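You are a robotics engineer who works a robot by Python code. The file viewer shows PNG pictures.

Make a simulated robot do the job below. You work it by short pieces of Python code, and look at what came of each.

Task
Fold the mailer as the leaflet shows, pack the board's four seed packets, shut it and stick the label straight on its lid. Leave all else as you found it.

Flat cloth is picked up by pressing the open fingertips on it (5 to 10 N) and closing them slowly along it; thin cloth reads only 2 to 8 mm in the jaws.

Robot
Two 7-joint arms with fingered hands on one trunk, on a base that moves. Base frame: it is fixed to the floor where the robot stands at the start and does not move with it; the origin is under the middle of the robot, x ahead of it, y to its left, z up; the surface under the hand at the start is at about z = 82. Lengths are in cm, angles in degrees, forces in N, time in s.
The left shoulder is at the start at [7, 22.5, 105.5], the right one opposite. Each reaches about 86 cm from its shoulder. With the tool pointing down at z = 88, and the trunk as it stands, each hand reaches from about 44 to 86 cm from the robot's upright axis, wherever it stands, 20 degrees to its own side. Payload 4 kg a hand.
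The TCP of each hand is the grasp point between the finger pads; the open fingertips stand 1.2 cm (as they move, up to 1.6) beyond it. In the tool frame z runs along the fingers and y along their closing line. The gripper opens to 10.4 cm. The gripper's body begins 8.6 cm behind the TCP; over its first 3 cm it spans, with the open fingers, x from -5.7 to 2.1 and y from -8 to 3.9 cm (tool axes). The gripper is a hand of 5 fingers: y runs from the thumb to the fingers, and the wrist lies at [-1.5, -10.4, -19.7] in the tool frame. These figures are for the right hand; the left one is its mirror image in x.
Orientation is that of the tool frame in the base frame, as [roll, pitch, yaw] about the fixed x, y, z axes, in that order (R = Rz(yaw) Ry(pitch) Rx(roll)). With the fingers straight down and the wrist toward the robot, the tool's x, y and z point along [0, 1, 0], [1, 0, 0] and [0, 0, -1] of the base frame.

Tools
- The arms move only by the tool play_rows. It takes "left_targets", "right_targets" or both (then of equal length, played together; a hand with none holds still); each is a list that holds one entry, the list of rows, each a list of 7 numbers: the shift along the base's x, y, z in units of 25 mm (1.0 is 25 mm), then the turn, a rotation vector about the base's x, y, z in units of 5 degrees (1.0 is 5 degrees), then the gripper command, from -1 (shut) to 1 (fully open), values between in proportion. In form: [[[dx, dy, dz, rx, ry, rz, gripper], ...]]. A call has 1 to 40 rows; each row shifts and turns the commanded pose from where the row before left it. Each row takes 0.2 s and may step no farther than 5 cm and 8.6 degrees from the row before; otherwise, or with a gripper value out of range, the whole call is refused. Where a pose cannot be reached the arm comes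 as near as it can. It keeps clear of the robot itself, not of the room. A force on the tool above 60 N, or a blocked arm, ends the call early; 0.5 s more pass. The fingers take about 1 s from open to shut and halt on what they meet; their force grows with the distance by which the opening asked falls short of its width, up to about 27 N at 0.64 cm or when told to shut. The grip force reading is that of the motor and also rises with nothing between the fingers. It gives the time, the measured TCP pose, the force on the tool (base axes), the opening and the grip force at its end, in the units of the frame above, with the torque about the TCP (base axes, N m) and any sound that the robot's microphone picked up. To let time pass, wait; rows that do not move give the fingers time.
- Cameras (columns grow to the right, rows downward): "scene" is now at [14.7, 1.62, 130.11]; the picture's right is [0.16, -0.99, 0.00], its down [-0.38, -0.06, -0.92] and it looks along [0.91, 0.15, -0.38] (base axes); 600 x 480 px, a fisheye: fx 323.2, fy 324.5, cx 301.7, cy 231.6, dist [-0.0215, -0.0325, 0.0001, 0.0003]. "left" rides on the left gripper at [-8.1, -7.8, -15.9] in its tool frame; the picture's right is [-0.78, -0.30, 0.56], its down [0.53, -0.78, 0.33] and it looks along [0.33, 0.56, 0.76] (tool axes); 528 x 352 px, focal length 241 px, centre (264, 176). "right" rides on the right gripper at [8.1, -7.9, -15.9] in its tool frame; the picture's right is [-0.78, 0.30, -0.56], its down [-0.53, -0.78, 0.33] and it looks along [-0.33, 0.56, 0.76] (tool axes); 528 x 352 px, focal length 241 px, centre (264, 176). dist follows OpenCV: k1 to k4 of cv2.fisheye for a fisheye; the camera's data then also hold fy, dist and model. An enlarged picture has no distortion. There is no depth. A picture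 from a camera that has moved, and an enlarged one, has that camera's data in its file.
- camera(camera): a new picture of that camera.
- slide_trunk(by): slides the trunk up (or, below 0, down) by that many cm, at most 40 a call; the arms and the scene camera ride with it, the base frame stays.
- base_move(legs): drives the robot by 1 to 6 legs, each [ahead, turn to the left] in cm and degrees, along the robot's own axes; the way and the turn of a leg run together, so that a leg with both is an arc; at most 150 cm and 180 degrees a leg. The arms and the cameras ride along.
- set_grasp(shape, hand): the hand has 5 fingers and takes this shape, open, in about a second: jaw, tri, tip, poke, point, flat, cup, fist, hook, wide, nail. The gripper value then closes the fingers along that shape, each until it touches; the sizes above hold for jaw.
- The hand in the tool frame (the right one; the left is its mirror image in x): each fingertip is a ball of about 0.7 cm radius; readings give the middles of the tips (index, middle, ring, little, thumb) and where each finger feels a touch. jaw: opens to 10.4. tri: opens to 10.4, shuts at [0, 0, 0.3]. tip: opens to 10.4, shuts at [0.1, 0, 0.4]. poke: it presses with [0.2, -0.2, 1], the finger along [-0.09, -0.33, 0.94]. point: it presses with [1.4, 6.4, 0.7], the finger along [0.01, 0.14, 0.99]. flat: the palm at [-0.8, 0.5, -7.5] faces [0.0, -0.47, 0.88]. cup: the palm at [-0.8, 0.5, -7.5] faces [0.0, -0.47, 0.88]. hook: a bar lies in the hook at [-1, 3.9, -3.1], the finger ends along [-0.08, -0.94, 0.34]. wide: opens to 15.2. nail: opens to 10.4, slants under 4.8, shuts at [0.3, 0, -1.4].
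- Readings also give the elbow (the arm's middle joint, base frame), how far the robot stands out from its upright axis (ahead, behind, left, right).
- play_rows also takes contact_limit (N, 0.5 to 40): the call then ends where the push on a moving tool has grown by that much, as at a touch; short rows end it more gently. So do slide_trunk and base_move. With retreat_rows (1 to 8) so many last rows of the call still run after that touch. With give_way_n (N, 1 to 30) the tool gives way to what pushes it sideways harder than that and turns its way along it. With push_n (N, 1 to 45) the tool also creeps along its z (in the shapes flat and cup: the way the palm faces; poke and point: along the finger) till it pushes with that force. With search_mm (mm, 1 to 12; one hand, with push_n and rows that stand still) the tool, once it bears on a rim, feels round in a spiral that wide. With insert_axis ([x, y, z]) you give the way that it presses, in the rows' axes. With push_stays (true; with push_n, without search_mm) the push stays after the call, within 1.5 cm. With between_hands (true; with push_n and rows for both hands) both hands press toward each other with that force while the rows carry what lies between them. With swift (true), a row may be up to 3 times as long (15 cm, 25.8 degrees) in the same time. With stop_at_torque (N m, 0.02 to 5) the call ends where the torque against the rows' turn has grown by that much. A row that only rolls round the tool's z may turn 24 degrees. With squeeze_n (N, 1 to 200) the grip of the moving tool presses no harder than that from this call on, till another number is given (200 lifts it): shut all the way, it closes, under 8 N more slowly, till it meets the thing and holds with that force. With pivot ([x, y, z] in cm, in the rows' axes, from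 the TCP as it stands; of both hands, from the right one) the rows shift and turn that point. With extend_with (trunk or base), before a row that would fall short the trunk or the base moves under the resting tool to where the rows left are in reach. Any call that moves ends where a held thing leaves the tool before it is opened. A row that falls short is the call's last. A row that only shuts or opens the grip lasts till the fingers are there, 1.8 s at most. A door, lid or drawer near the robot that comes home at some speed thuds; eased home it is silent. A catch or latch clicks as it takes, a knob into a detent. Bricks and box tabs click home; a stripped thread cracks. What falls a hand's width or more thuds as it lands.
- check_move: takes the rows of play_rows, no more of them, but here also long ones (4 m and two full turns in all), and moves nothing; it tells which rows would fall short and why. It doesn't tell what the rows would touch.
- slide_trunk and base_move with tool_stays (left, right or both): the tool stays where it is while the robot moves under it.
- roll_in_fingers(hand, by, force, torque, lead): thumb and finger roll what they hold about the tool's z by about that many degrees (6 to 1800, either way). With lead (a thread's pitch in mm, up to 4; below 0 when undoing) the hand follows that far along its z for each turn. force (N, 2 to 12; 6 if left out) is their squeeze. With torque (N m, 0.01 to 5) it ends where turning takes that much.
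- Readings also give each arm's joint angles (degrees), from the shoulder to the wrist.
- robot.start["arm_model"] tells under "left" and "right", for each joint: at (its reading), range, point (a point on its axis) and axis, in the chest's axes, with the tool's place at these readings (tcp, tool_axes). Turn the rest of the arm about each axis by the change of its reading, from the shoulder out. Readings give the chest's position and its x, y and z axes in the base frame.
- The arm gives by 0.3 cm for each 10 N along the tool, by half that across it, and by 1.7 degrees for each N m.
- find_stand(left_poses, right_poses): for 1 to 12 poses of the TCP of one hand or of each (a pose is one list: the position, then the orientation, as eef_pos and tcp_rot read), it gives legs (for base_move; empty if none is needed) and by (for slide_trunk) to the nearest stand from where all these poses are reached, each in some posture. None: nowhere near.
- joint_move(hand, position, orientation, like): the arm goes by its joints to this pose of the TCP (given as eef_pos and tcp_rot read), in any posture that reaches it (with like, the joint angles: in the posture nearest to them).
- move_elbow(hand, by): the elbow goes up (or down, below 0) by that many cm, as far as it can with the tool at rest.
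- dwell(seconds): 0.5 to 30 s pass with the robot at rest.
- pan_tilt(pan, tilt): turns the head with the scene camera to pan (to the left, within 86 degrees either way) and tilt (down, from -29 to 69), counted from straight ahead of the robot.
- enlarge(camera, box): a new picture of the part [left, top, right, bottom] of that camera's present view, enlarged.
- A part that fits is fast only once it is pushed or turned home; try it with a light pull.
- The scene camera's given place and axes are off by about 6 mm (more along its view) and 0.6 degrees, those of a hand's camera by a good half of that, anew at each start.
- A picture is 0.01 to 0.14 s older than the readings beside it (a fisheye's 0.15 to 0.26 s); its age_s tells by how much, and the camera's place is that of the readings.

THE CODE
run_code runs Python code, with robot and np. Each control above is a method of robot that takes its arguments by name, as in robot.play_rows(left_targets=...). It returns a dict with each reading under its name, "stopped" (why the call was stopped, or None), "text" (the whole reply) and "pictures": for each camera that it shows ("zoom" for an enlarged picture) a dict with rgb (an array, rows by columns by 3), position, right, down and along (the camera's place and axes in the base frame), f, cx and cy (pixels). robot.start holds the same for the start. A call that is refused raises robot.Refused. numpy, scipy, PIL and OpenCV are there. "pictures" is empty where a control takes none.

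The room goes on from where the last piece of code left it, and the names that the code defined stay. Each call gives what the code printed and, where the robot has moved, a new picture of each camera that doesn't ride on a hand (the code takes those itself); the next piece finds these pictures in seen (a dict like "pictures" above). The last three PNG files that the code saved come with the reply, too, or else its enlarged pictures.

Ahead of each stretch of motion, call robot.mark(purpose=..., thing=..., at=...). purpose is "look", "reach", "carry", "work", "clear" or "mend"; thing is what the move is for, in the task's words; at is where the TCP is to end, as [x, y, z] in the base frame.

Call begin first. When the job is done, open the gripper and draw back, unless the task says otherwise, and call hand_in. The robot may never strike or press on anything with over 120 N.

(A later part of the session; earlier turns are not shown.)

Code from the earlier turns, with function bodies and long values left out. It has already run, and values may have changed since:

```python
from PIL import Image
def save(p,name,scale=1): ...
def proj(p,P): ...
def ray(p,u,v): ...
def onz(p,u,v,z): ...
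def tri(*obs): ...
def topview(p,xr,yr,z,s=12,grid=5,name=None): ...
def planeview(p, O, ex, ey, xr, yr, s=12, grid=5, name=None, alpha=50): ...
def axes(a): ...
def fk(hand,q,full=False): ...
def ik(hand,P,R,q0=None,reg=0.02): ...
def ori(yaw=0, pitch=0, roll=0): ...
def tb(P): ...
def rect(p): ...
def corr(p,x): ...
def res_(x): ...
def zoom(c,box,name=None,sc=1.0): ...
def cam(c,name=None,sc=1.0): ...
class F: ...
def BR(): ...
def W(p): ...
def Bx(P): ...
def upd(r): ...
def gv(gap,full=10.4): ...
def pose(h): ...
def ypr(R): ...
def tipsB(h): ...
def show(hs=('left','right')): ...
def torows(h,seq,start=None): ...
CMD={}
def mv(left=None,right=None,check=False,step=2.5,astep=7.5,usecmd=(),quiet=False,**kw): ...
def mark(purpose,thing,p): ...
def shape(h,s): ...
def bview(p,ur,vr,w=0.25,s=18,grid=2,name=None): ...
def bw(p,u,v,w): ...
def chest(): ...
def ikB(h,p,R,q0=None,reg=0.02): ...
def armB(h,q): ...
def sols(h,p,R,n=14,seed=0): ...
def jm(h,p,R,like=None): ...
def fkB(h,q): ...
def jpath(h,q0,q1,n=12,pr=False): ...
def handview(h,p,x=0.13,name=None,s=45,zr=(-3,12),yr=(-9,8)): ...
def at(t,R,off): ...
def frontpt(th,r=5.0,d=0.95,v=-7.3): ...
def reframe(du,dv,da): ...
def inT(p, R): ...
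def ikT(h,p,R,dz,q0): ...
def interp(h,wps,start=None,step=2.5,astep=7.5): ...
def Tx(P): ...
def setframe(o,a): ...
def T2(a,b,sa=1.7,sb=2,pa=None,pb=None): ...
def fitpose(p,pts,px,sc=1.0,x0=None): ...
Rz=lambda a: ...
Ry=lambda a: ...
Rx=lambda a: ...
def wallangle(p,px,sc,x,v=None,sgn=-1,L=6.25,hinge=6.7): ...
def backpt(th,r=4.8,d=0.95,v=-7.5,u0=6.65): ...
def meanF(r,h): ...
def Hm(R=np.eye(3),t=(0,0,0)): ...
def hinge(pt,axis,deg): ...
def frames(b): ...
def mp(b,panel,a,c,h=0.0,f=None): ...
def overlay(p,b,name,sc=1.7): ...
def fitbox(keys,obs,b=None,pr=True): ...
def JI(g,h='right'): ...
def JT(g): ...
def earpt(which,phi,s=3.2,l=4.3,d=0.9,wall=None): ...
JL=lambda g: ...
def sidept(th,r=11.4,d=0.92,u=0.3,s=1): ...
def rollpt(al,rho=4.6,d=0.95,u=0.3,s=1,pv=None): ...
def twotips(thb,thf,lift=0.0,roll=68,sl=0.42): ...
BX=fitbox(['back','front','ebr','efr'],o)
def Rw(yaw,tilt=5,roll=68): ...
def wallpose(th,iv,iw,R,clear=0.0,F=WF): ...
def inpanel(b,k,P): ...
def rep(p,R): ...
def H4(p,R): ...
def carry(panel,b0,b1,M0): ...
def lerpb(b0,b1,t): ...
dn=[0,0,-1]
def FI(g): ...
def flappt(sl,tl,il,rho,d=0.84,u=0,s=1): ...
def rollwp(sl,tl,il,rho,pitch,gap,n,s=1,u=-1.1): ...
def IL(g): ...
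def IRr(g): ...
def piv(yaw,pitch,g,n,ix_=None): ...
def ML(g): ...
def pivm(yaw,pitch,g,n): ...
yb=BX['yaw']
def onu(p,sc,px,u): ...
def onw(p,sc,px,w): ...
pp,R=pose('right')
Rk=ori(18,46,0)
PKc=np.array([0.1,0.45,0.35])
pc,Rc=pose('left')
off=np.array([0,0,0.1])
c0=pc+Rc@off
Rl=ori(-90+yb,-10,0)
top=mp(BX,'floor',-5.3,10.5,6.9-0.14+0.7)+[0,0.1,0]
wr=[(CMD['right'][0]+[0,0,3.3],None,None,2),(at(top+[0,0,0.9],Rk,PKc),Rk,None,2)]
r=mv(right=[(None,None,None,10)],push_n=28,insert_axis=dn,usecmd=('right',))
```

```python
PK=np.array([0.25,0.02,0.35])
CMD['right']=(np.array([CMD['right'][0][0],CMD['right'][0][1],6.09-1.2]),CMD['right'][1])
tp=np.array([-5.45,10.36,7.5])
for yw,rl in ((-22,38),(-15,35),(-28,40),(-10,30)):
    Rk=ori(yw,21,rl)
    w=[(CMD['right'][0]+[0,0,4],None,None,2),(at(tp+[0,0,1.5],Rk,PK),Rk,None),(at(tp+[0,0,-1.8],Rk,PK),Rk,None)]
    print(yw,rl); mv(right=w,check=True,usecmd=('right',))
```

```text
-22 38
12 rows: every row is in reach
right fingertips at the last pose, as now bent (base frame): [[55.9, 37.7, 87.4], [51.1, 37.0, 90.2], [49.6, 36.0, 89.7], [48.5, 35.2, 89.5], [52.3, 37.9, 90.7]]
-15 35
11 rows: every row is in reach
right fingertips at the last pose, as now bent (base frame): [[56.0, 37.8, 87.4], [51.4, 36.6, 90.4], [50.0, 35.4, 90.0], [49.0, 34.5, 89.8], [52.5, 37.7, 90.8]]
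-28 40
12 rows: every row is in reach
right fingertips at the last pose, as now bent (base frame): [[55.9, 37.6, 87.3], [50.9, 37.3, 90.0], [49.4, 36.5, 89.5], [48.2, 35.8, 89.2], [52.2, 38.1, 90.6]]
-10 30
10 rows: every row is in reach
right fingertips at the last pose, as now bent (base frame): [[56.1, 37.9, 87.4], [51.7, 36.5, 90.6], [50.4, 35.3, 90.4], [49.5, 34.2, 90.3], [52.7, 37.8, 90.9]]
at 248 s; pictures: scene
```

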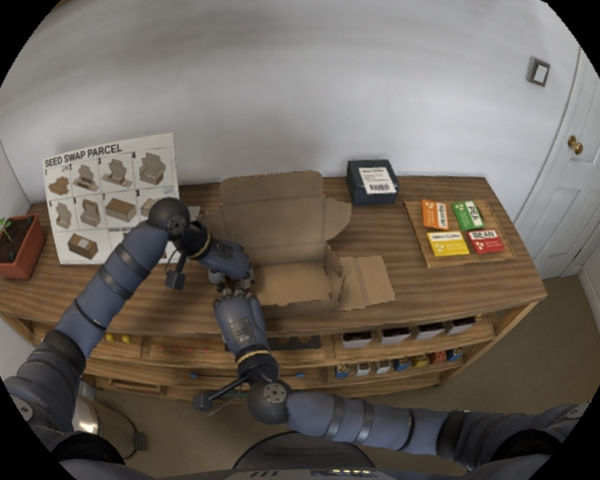

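```python
Rk=ori(-18,21,34)
w=[(CMD['right'][0]+[0,0,3.8],None,None,2),(at(tp+[-0.3,0,1.4],Rk,PK),Rk,None,7),(at(tp+[0,0,0.4],Rk,PK),Rk,None,1),(None,None,None,1)]
mark('mend','top of the left side wall',w[2][0])
r=mv(right=w,usecmd=('right',))
pp,R=pose('right'); print('tip',pp+R@PK)
z3=zoom('left',[240,150,360,250],'z3.png',2); z1=zoom('right',[190,150,310,270],'z1.png',2)
```

```text
t 251.3 stopped: None
  > left_touch: [[-0.6, 0.71, 0.43], -, -, -, [0.04, -0.43, 0.12]]
  > right joints allow a turn about the tool's z of: [0.0, -210.0]
 right: p [-5.62 10.16  7.68] ypr [-18.1  20.7  34. ] F [-0.1 -0.   0.7] gap 0.0 gf 0.0 idx [-5.31 10.55  7.56] thumb [-7.82  9.19 11.1 ] q [ 15  -3 -68 106 -42 -82  97]
tip [-5.36657669 10.48663219  7.55422772]
at 251 s; pictures: scene, z3.png, z1.png
```

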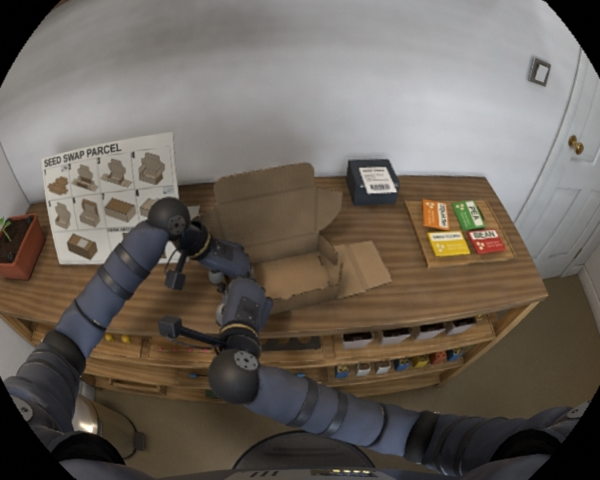

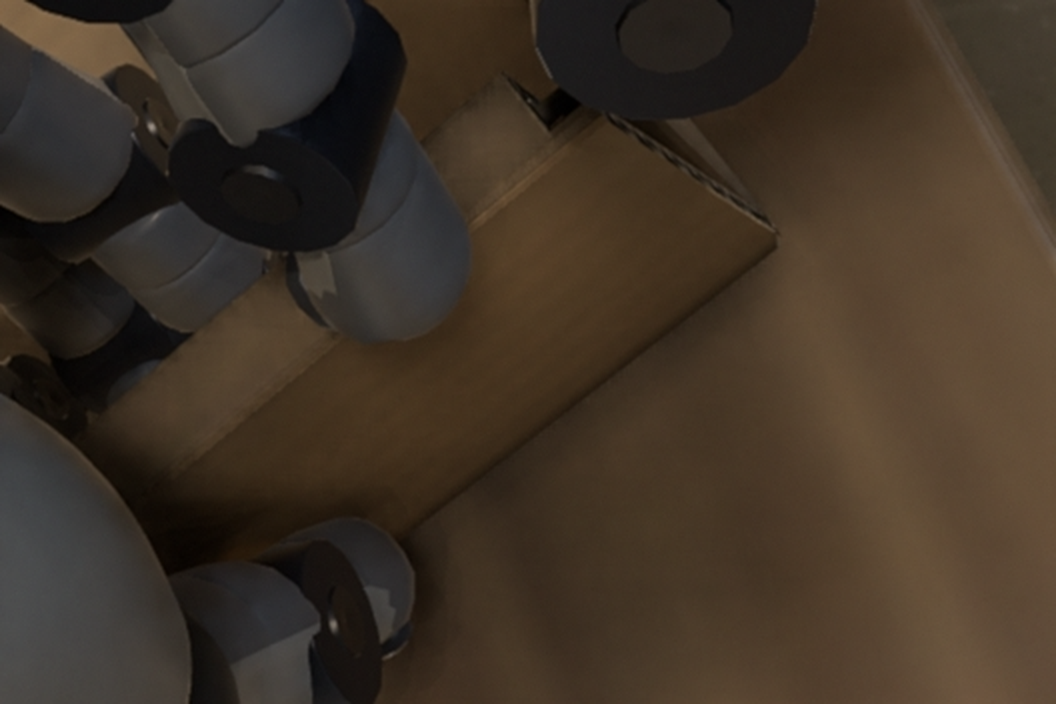

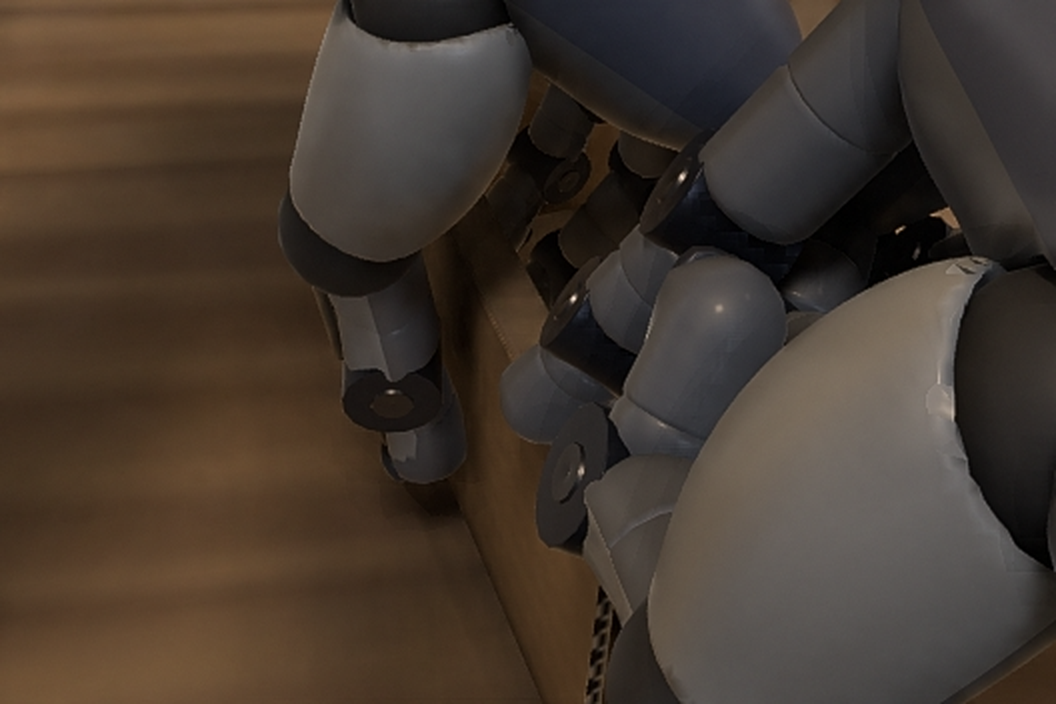

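```python
for px,w_ in (((503,73),6.8),((270,272),6.8),((130,388),6.8),((552,131),6.5),((340,338),6.5),((175,478),6.5),((777,245),0.1),((420,525),0.1)):
    print(px,np.round(Bx(onz(z3,px[0]/2,px[1]/2,82+w_)),2))
print('tip px',proj(z3,W(pp+R@PK))*2, 'left thumb',proj(z3,W(tipsB('left')[4]))*2)
ps=zoom('scene',[170,150,430,360],'s.png',1.7)
```

```text
(503, 73) [-6.58  9.23  6.8 ]
(270, 272) [-4.    9.67  6.8 ]
(130, 388) [-2.32  9.94  6.8 ]
(552, 131) [-6.66  9.76  6.5 ]
(340, 338) [-4.24 10.4   6.5 ]
(175, 478) [-2.27 10.76  6.5 ]
(777, 245) [-6.91  9.83  0.1 ]
(420, 525) [-1.58 10.8   0.1 ]
tip px [399.16692449 265.81349131] left thumb [349.30057328 590.92430468]
at 251 s; pictures: s.png
```

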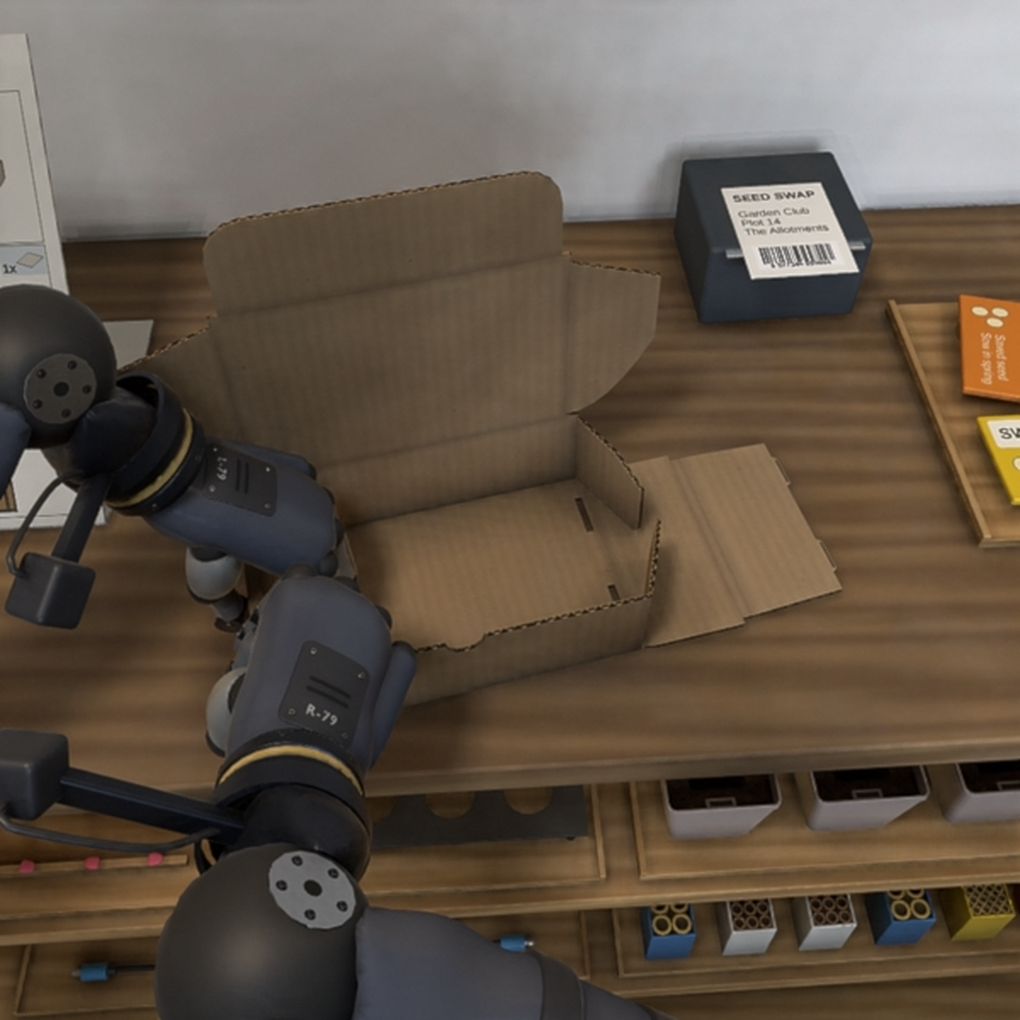

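```python
tq=np.array([-5.15,9.74,7.75])
mark('work','top of the left side wall',at(tq-[0,0,0.6],R,PK))
mv(right=[(at(tq+[0,0.3,0.1],R,PK),R,None,1),(at(tq,R,PK),R,None,1),(None,None,None,1)],quiet=True)
pp,R=pose('right'); print('tip',pp+R@PK)
r=mv(right=[(None,None,None,9)],push_n=25,insert_axis=dn)
print([l for l in r['text'].split('\n') if not l.startswith(('left_joint','right_joint','chest','head','robot','trunk','stands','left_elbow','right_elbow'))])
z3=zoom('left',[240,150,360,250],'z3.png',2); z1=zoom('right',[190,150,310,270],'z1.png',2)
```

```text
tip [-5.29204354  9.65286774  7.72510853]
t 255.1 stopped: None
  > left_mean force: [0.39, -0.7, 3.61]
  > left_touch: [[-0.57, 0.57, 0.43], -, -, -, [0.13, -0.56, 0.15]]
  > right_mean force: [-0.37, -1.38, 15.85]
  > right_touch: [[0.51, -0.05, 0.57], -, [-3.21, 0.97, -2.98], -, -]
  > right joints allow a turn about the tool's z of: [10.0, -220.0]
 right: p [-5.55  9.24  5.55] ypr [-18.1  20.7  34. ] F [-1.1 -1.6  0.5] gap 0.0 gf 0.1 idx [-5.12  9.39  5.4 ] thumb [-7.75  8.27  8.97] q [ 17   0 -71 105 -41 -82 102]
['t: 255.1', 'left_eef_pos: [59.28, 37.68, 84.18]', 'left_tcp_rot: [-169.6, -0.2, -14.1]', 'left_ft_force: [-0.5, 0.7, 3.8]', 'left_mean force: [0.39, -0.7, 3.61]', 'left_torque: [0.02, -0.02, 0.03]', 'left_finger_gap: 1.05', 'left_grip_force: 8.4', 'left_shape: jaw', 'left_fingertips: [[-0.53, 1.03, 0.34], [1.11, 1.21, 0.24], [2.66, 1.01, 0.0], [4.32, 1.09, -1.23], [0.07, -1.0, 0.31]]', 'left_touch: [[-0.57, 0.57, 0.43], -, -, -, [0.13, -0.56, 0.15]]', 'right_eef_pos: [54.68, 37.48, 87.55]', 'right_tcp_rot: [159.3, -34.0, 55.1]', 'right_ft_force: [-1.5, -1.2, 0.5]', 'right_mean force: [-0.37, -1.38, 15.85]', 'right_torque: [-0.02, 0.03, 0.0]', 'right_finger_gap: 0.0', 'right_grip_force: 0.1', 'right_shape: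 poke', 'right_fingertips: [[0.14, 0.24, 0.39], [-1.0, -0.31, -4.68], [-2.58, -0.72, -5.48], [-3.63, -0.85, -6.2], [0.58, -0.35, -4.13]]', 'right_touch: [[0.51, -0.05, 0.57], -, [-3.21, 0.97, -2.98], -, -]', "right joints allow a turn about the tool's z of: [10.0, -220.0]"]
at 255 s; pictures: scene, z3.png, z1.png
```

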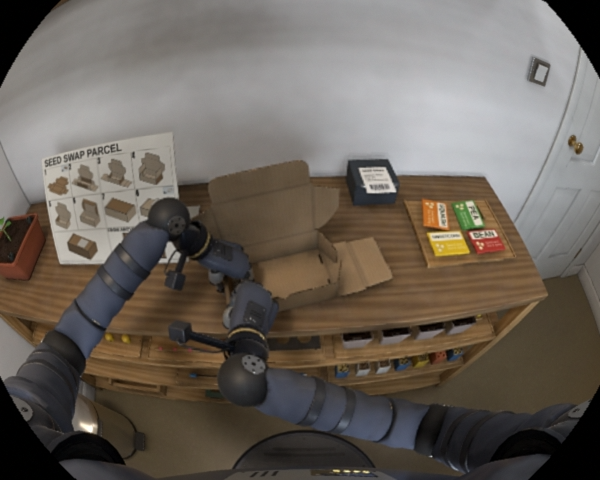

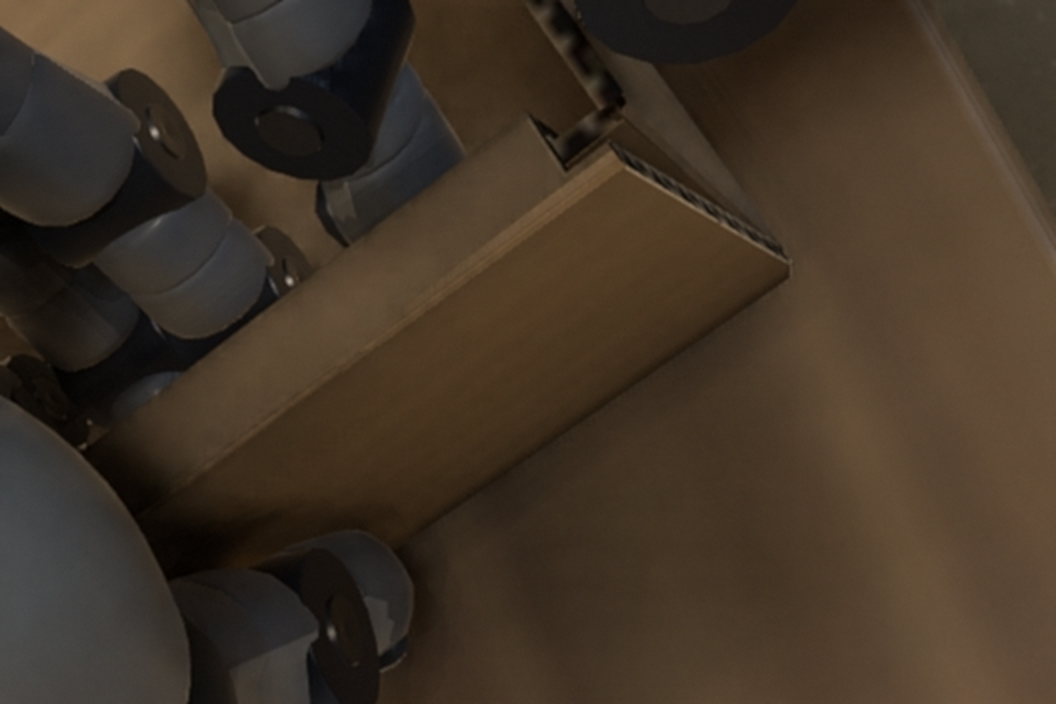

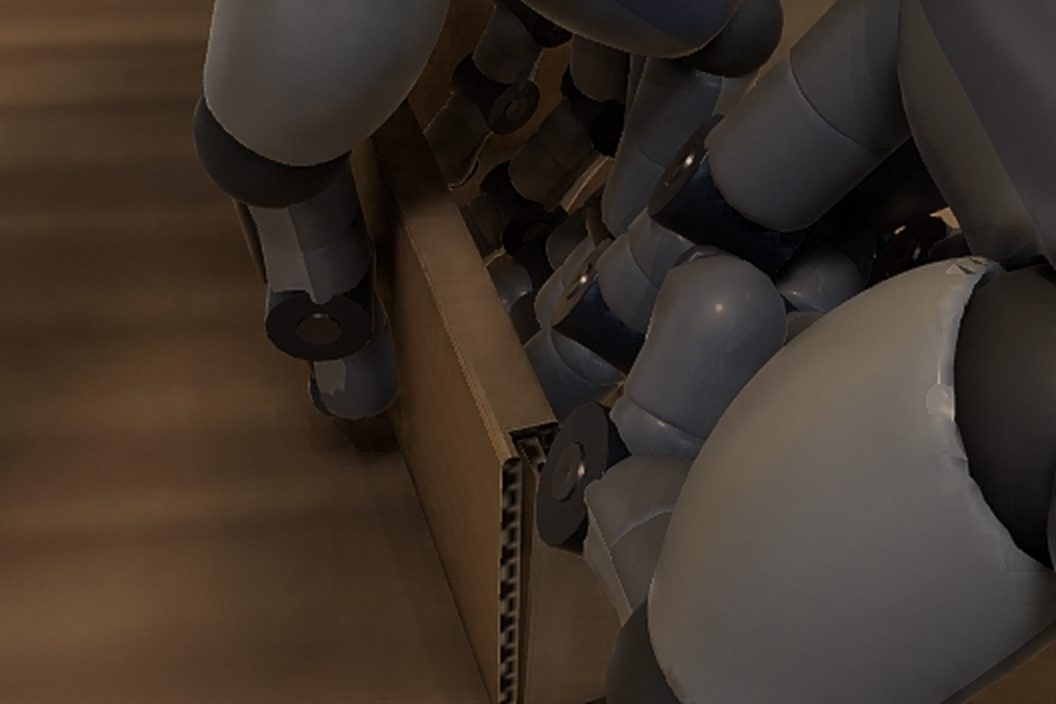

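```python
for n,a,c in (('outer',(566,171),(510,431)),('inner',(531,115),(557,421)),('ow in',(611,141),(521,460)),('ow out',(622,164),(501,460))):
    P,e=tri((z3,a[0]/2,a[1]/2),(z1,c[0]/2,c[1]/2)); print(n,np.round(Bx(P),2),np.round(e,2))
for px in ((510,431),(557,421)):
    o=Bx(z1['position']); d=BR().T@ray(z1,px[0]/2,px[1]/2); print(np.round(o+d*(-6.55-o[0])/d[0],2))
print(r.keys())
pl=cam('left','l.png',2)
```

```text
outer [-6.74 10.66  6.83] [0.22 0.22]
inner [-6.68 10.08  6.82] [0.2 0.2]
ow in [-7.14 10.59  6.74] [0.22 0.22]
ow out [-7.15 10.83  6.81] [0.23 0.23]
[-6.55 10.8   6.46]
[-6.55 10.21  6.53]
dict_keys(['stopped', 'text', 't', 'left_eef_pos', 'left_tcp_rot', 'left_ft_force', 'left_mean force', 'left_torque', 'left_finger_gap', 'left_grip_force', 'left_shape', 'left_fingertips', 'left_touch', 'left_joint angles', 'left_elbow', 'right_eef_pos', 'right_tcp_rot', 'right_ft_force', 'right_mean force', 'right_torque', 'right_finger_gap', 'right_grip_force', 'right_shape', 'right_fingertips', 'right_touch', 'right_joint angles', 'right_elbow', "right joints allow a turn about the tool's z of", 'trunk travel left (down, up)', 'robot x, y, heading', 'stands out', 'chest position', 'chest axes', 'head pan, tilt', 'pictures'])
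at 255 s; pictures: l.png
```

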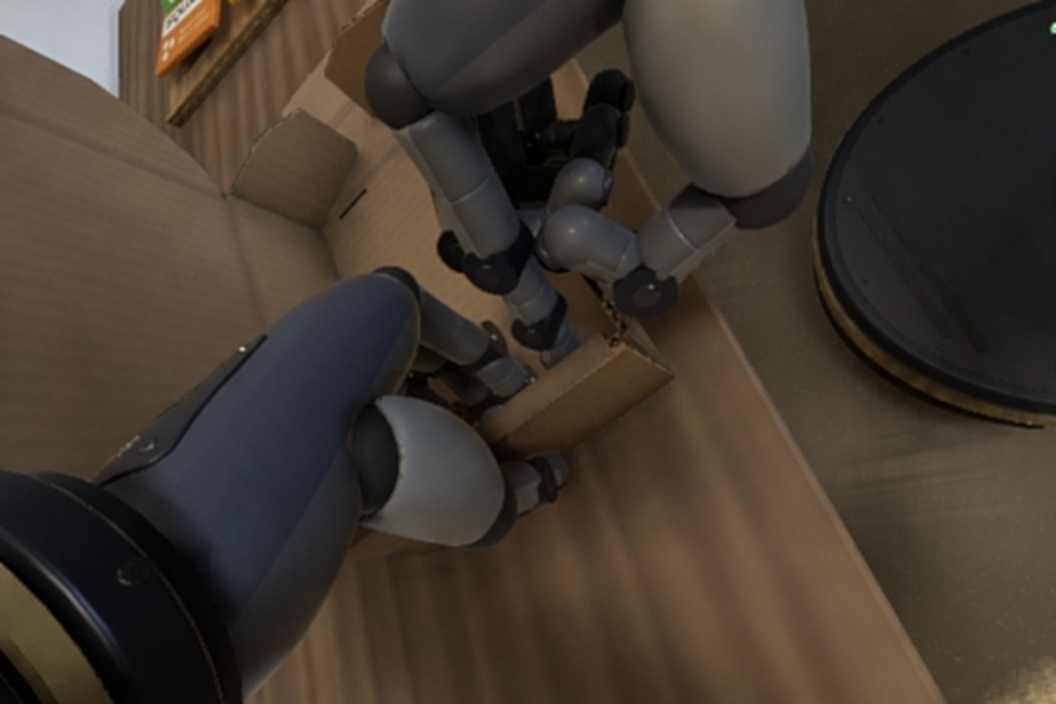

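```python
pp,R=pose('right')
mark('work','left inner wall of the mailer',pose('left')[0])
r=mv(right=[(pp+[0,-0.15,1.5],None,None,2),(pp+[0,0.3,3.0],None,None,2)],quiet=True)
r=mv(left=[(None,None,-1,5)],squeeze_n=200)
print([l for l in r['text'].split('\n') if not l.startswith(('left_joint','right_joint','chest','head','robot','trunk','stands','left_elbow','right_elbow'))])
z3=zoom('left',[240,150,360,250],'z3.png',2); z1=zoom('right',[190,150,310,270],'z1.png',2)
```

```text
t 257.4 stopped: None
  > left_mean force: [0.39, 0.9, 3.1]
  > left_touch: [[-0.55, 0.62, 0.4], [1.07, 0.66, 0.27], [2.67, 0.47, 0.08], -, [0.03, -0.4, 0.09]]
  > right_mean force: [0.15, 0.15, -0.01]
  > left joints allow a turn about the tool's z of: [150.0, -70.0]
 left: p [-1.25 10.77  2.18] ypr [-87.5 -10.3   0.2] F [-0.4  1.1  3.1] gap 0.79 gf 27.2 idx [-1.74  9.8   1.66] thumb [-1.26 11.55  2.21] q [ 33  35 -39 100  66 -84 -42]
['t: 257.4', 'left_eef_pos: [59.24, 37.7, 84.18]', 'left_tcp_rot: [-169.7, -0.2, -14.3]', 'left_ft_force: [-0.1, 1.2, 3.1]', 'left_mean force: [0.39, 0.9, 3.1]', 'left_torque: [-0.08, 0.06, 0.0]', 'left_finger_gap: 0.79', 'left_grip_force: 27.2', 'left_shape: jaw', 'left_fingertips: [[-0.53, 1.03, 0.34], [1.12, 1.13, 0.13], [2.66, 1.01, 0.0], [4.33, 0.93, -1.26], [0.03, -0.77, 0.11]]', 'left_touch: [[-0.55, 0.62, 0.4], [1.07, 0.66, 0.27], [2.67, 0.47, 0.08], -, [0.03, -0.4, 0.09]]', 'right_eef_pos: [54.85, 37.68, 90.68]', 'right_tcp_rot: [159.5, -34.0, 55.1]', 'right_ft_force: [-0.5, 1.0, 0.1]', 'right_mean force: [0.15, 0.15, -0.01]', 'right_torque: [-0.01, -0.01, 0.0]', 'right_finger_gap: 0.0', 'right_grip_force: 0.0', 'right_shape: poke', 'right_fingertips: [[0.21, 0.06, 0.2], [-1.0, -0.31, -4.68], [-2.58, -0.72, -5.48], [-3.63, -0.85, -6.2], [0.58, -0.35, -4.13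]]', "left joints allow a turn about the tool's z of: [150.0, -70.0]"]
at 257 s; pictures: scene, z3.png, z1.png
```

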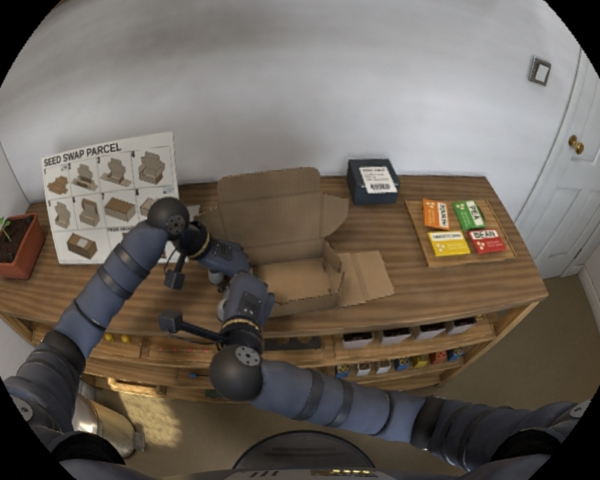

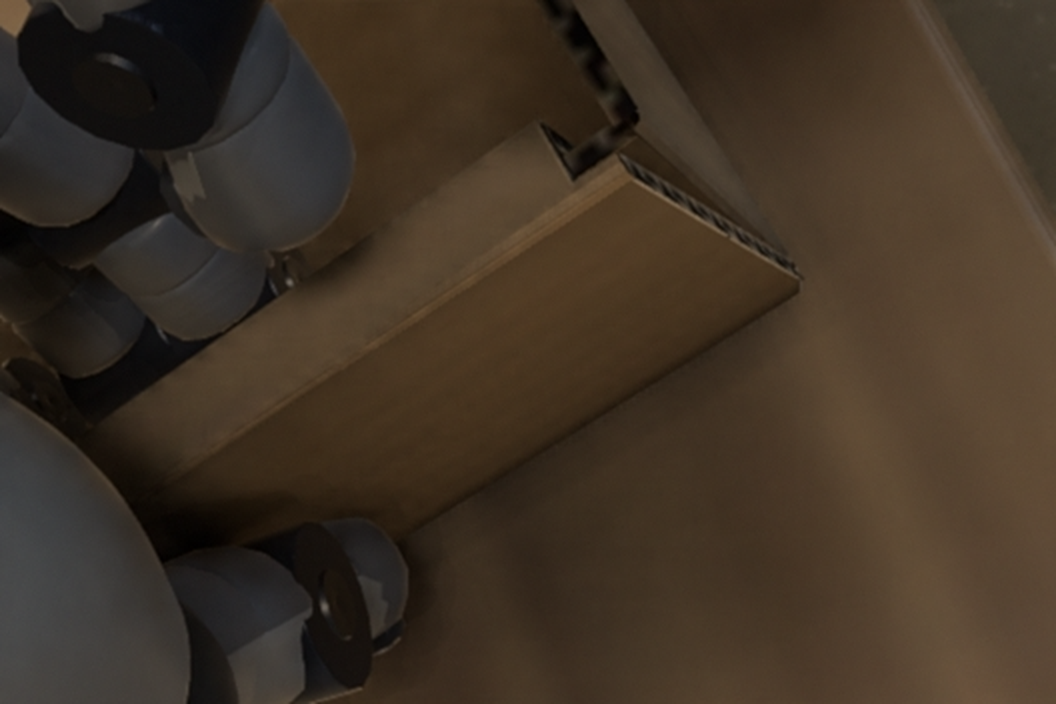

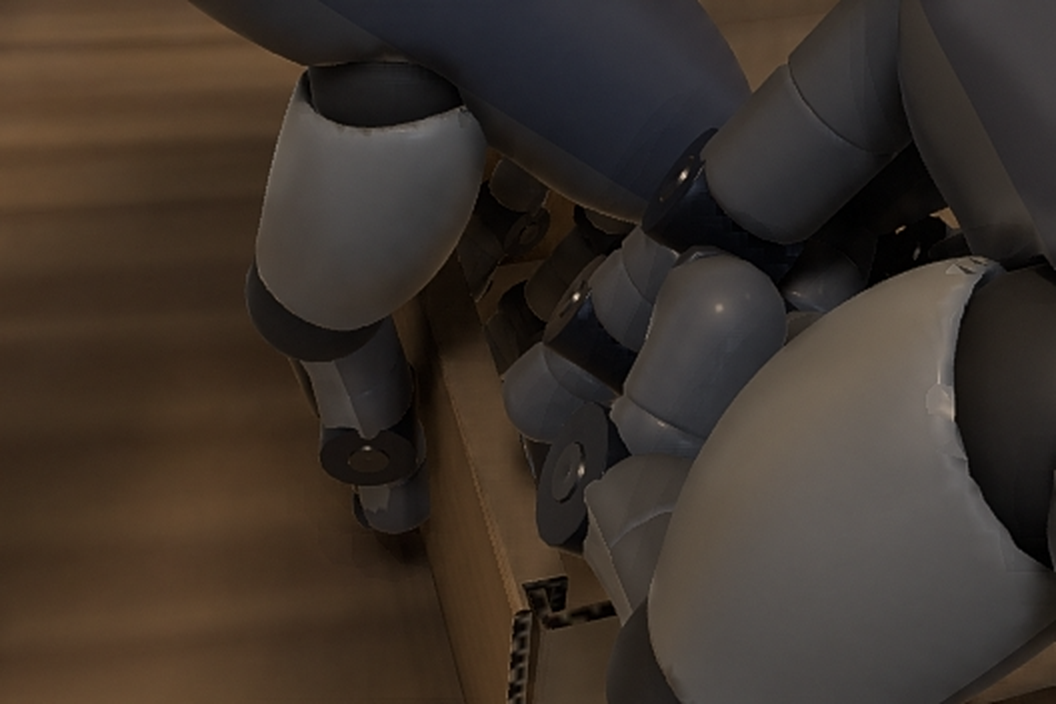

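```python
for px in ((541,122),(350,250),(130,398),(574,181),(400,318),(200,458)):
    print(px,np.round(Bx(onz(z3,px[0]/2,px[1]/2,82+6.58)),2))
pp,R=pose('right'); print('tip',pp+R@PK, proj(z3,W(pp+R@PK))*2)
for px in ((521,584),(566,576)):
    o=Bx(z1['position']); d=BR().T@ray(z1,px[0]/2,px[1]/2); print(np.round(o+d*(-6.65-o[0])/d[0],2))
```

```text
(541, 122) [-6.63  9.81  6.58]
(350, 250) [-4.67  9.91  6.58]
(130, 398) [-2.17 10.05  6.58]
(574, 181) [-6.66 10.38  6.58]
(400, 318) [-4.84 10.66  6.58]
(200, 458) [-2.63 10.86  6.58]
tip [-5.1937243   9.80850638  8.55381717] [279.31272337 163.75130064]
[-6.65 10.7   6.5 ]
[-6.65 10.06  6.53]
at 257 s; pictures: none, as the robot has not moved
```

```python
_upd0=upd
def upd(r):
    _upd0(r)
    for l in r['text'].split('\n'):
        if any(k in l.lower() for k in ('sound','click','thud','heard','crack','microph')): print('SOUND>>',l)
    return r
tq=np.array([-5.2,10.28,7.5])
mark('work','top of the left side wall',at(tq-[0,0,0.35],R,PK))
mv(left=[(None,None,-1,1)],right=[(at(tq,R,PK),R,None,3)],squeeze_n=12,quiet=True)
pp,R=pose('right'); print('tip',pp+R@PK)
r=mv(right=[(None,None,None,9)],push_n=30,insert_axis=dn)
z3=zoom('left',[240,150,360,250],'z3.png',2); z1=zoom('right',[190,150,310,270],'z1.png',2)
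```

```text
tip [-5.37006783 10.3600516   7.46402204]
t 260.8 stopped: None
  > left_mean force: [2.15, 0.2, 2.07]
  > left_touch: [[-0.62, 0.57, 0.41], [1.07, 0.52, 0.39], [2.89, 0.36, 0.32], -, [-0.01, -0.54, 0.23]]
  > right_mean force: [-2.39, -2.7, 21.73]
  > right_touch: [[0.04, 0.2, 0.79], -, -, -, -]
  > right joints allow a turn about the tool's z of: [10.0, -220.0]
 right: p [-5.54  9.82  7.03] ypr [-17.4  22.2  35.6] F [ 2.  -3.6 28.3] gap 0.0 gf 0.1 idx [-5.34 10.04  7.02] thumb [-7.84  8.78 10.37] q [ 18  -1 -72 105 -42 -82 102]
at 261 s; pictures: scene, z3.png, z1.png
```

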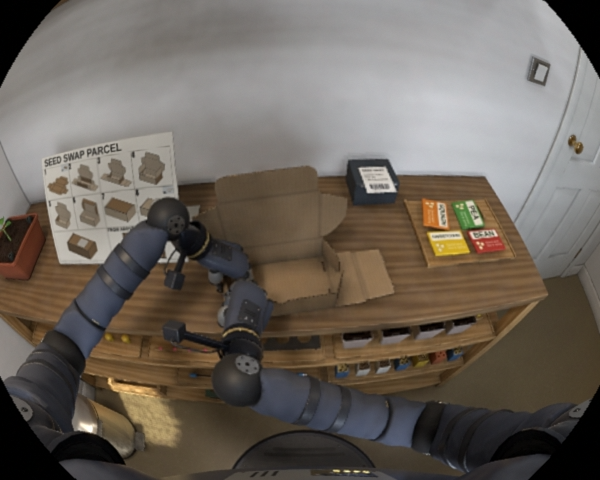

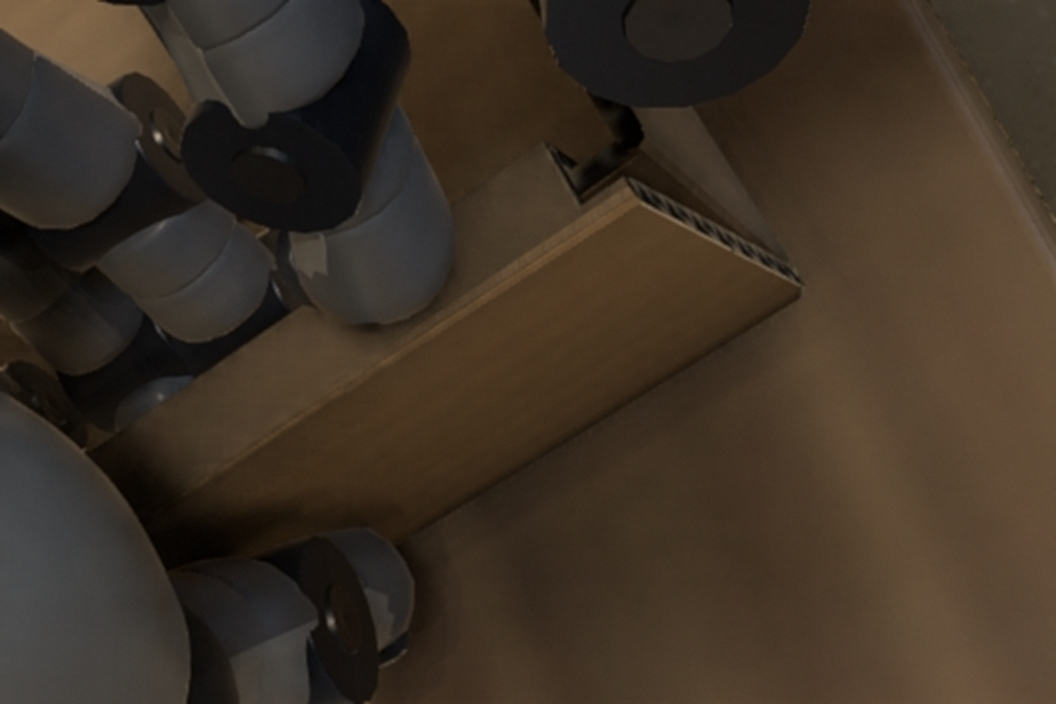

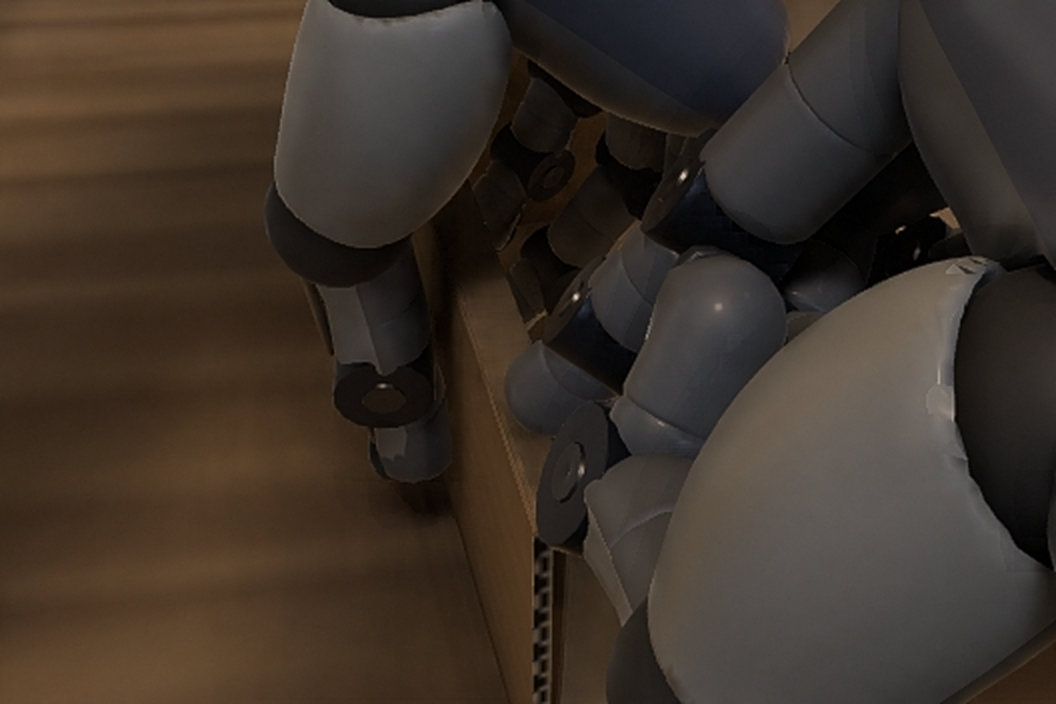

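```python
pp,R=pose('right')
mark('clear','left side wall of the mailer',(-3,-9,13))
r=mv(right=[(pp+[0,0,3.2],None,None,2),((-7,3,14),ori(-12,15,40),None,3),((-3,-9,14),ori(3,0,52),None,5),(None,None,None,1)])
show(['left'])
z2=zoom('scene',[222,262,282,322],'z2.png',1.6); pr=cam('right','r.png',2)
```

```text
t 263.4 stopped: None
  > left_touch: [[-0.58, 0.64, 0.37], [1.01, 0.62, 0.53], [2.78, 0.45, 0.21], -, [-0.05, -0.29, 0.13]]
  > right joints allow a turn about the tool's z of: [130.0, -10.0]
 right: p [-2.79 -8.89 12.43] ypr [ 3.1 -0.7 50.5] F [-0.2 -0.2  0.4] gap 0.0 gf 0.1 idx [-2.95 -8.51 12.36] thumb [ -2.93 -11.72  15.51] q [ 34  48 -52 117  56 -38  64]
t 263.4 stopped: None
  > left_touch: [[-0.58, 0.64, 0.37], [1.01, 0.62, 0.53], [2.78, 0.45, 0.21], -, [-0.05, -0.29, 0.13]]
  > right joints allow a turn about the tool's z of: [130.0, -10.0]
 left: p [-1.32 10.67  2.22] ypr [-87.4 -10.3   0.2] F [0.1 0.6 3.1] gap 0.74 gf 11.7 idx [-1.88  9.61  1.75] thumb [-1.4  11.59  2.03] q [ 33  35 -39 100  66 -84 -42]
at 263 s; pictures: scene, z2.png, r.png
```

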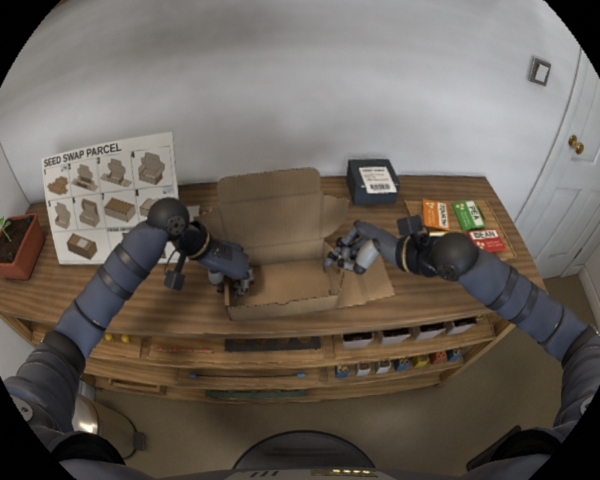

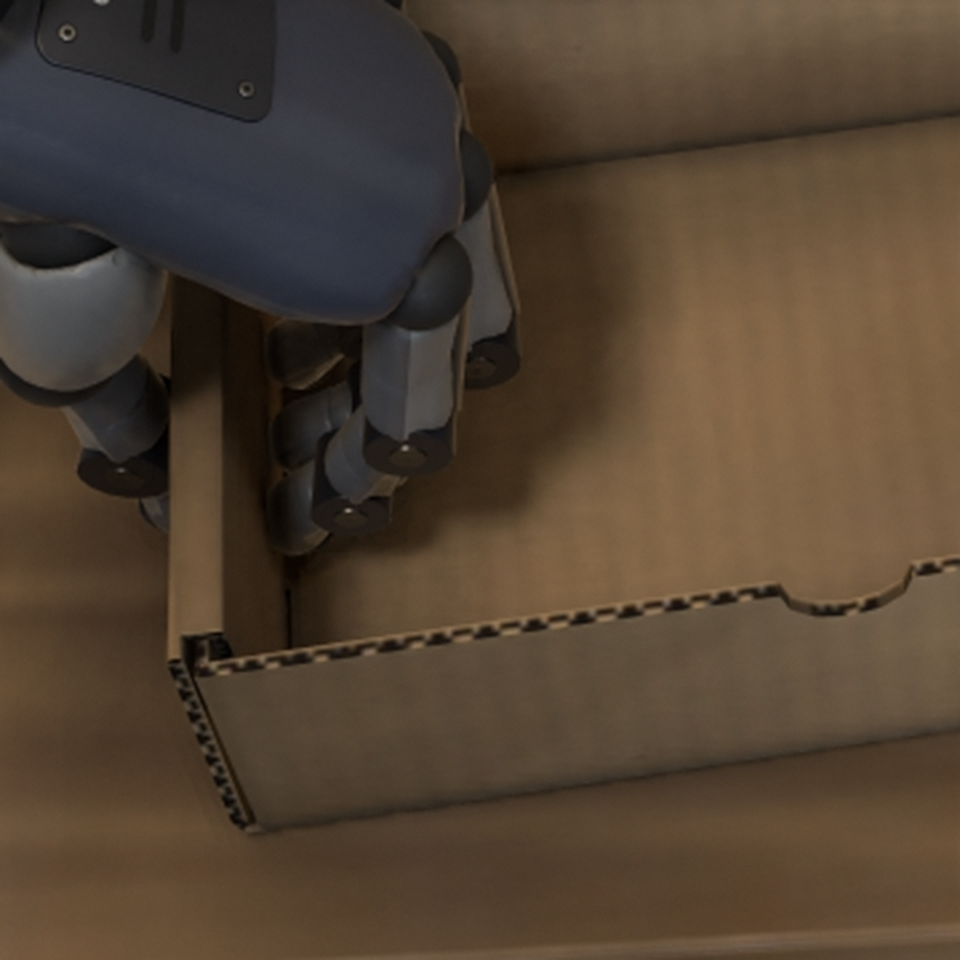

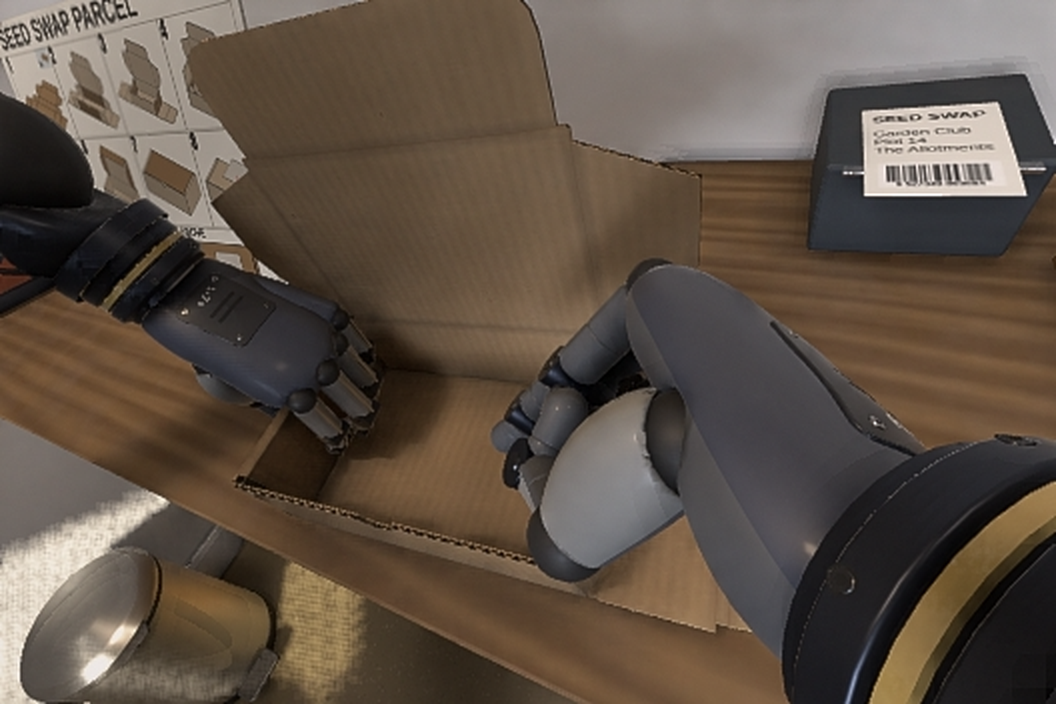

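```python
def bright(p,name,g=90,size=None):
    a=np.clip((p['rgb'].astype(float)/g)**0.8*255,0,255).astype('uint8'); im=Image.fromarray(a); im.resize(size or (im.width*2,im.height*2),Image.LANCZOS).save(name)
z4=zoom('right',[135,205,195,260],'z4.png',2); bright(z4,'t1.png',80)
z5=zoom('scene',[232,290,252,310],'z5.png',1); bright(z5,'t2.png',110,(900,900))
import os
for f in ('z4.png','z5.png'): os.remove(f)
```

```text
at 263 s; pictures: t1.png, t2.png
```

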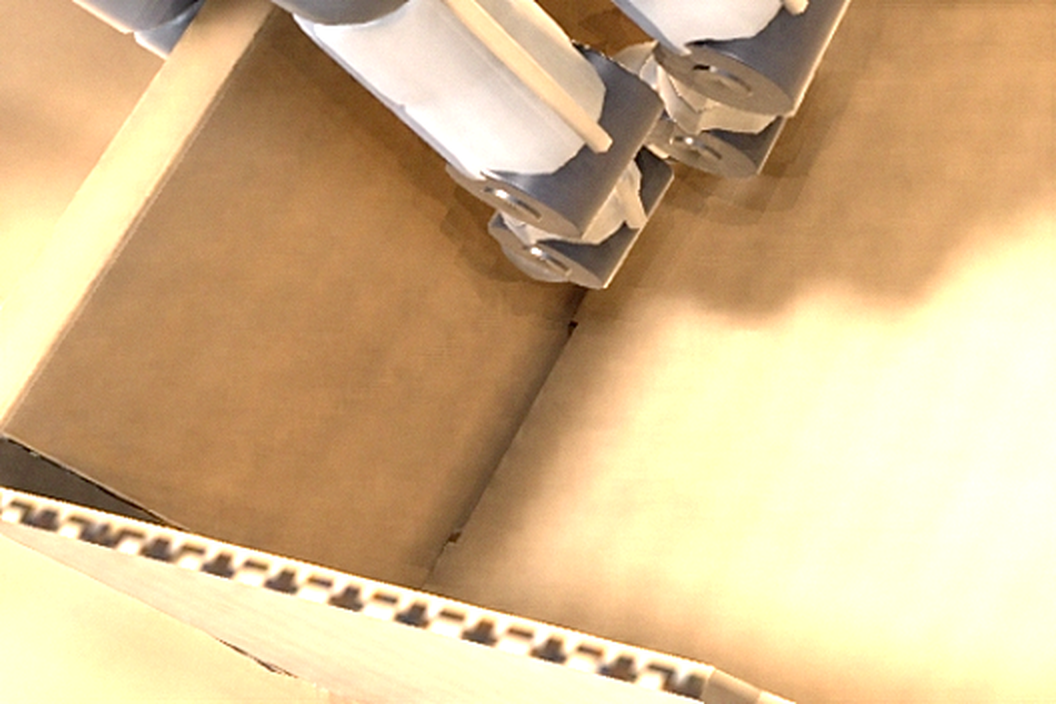

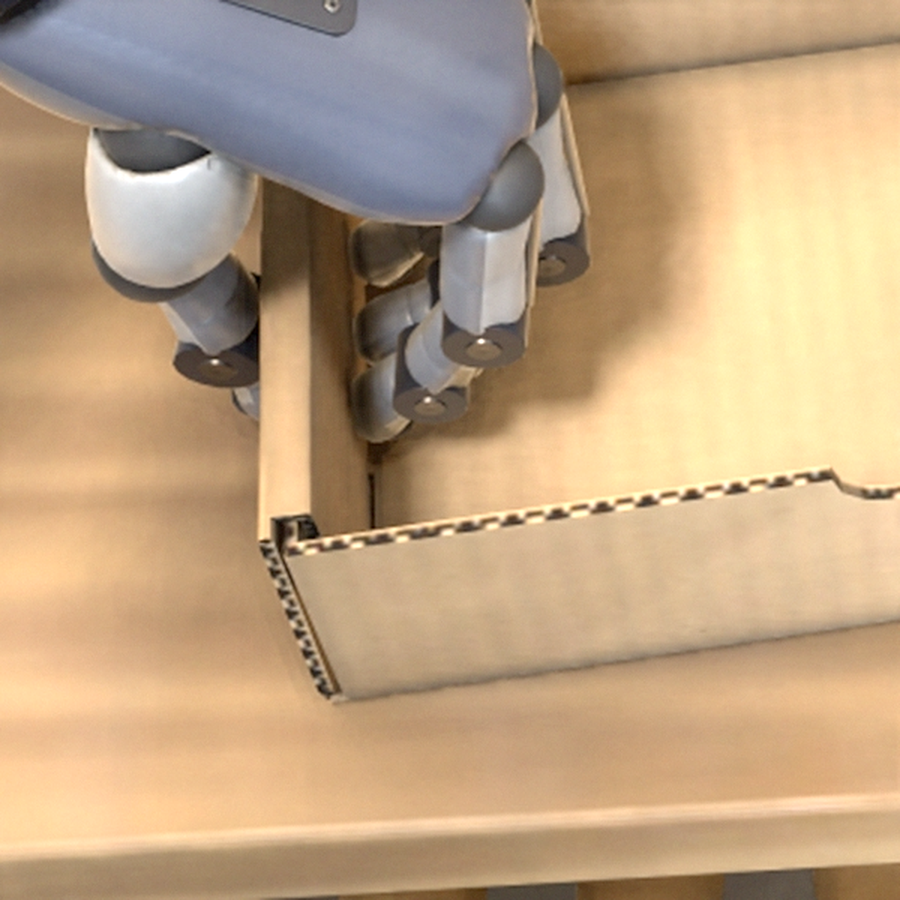

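```python
shape('right','jaw')
ps=zoom('scene',[170,150,430,360],'s.png',1.7); pl=cam('left','l.png',2); pr=cam('right','r.png',2)
```

```text
at 265 s; pictures: scene, s.png, l.png, r.png
```

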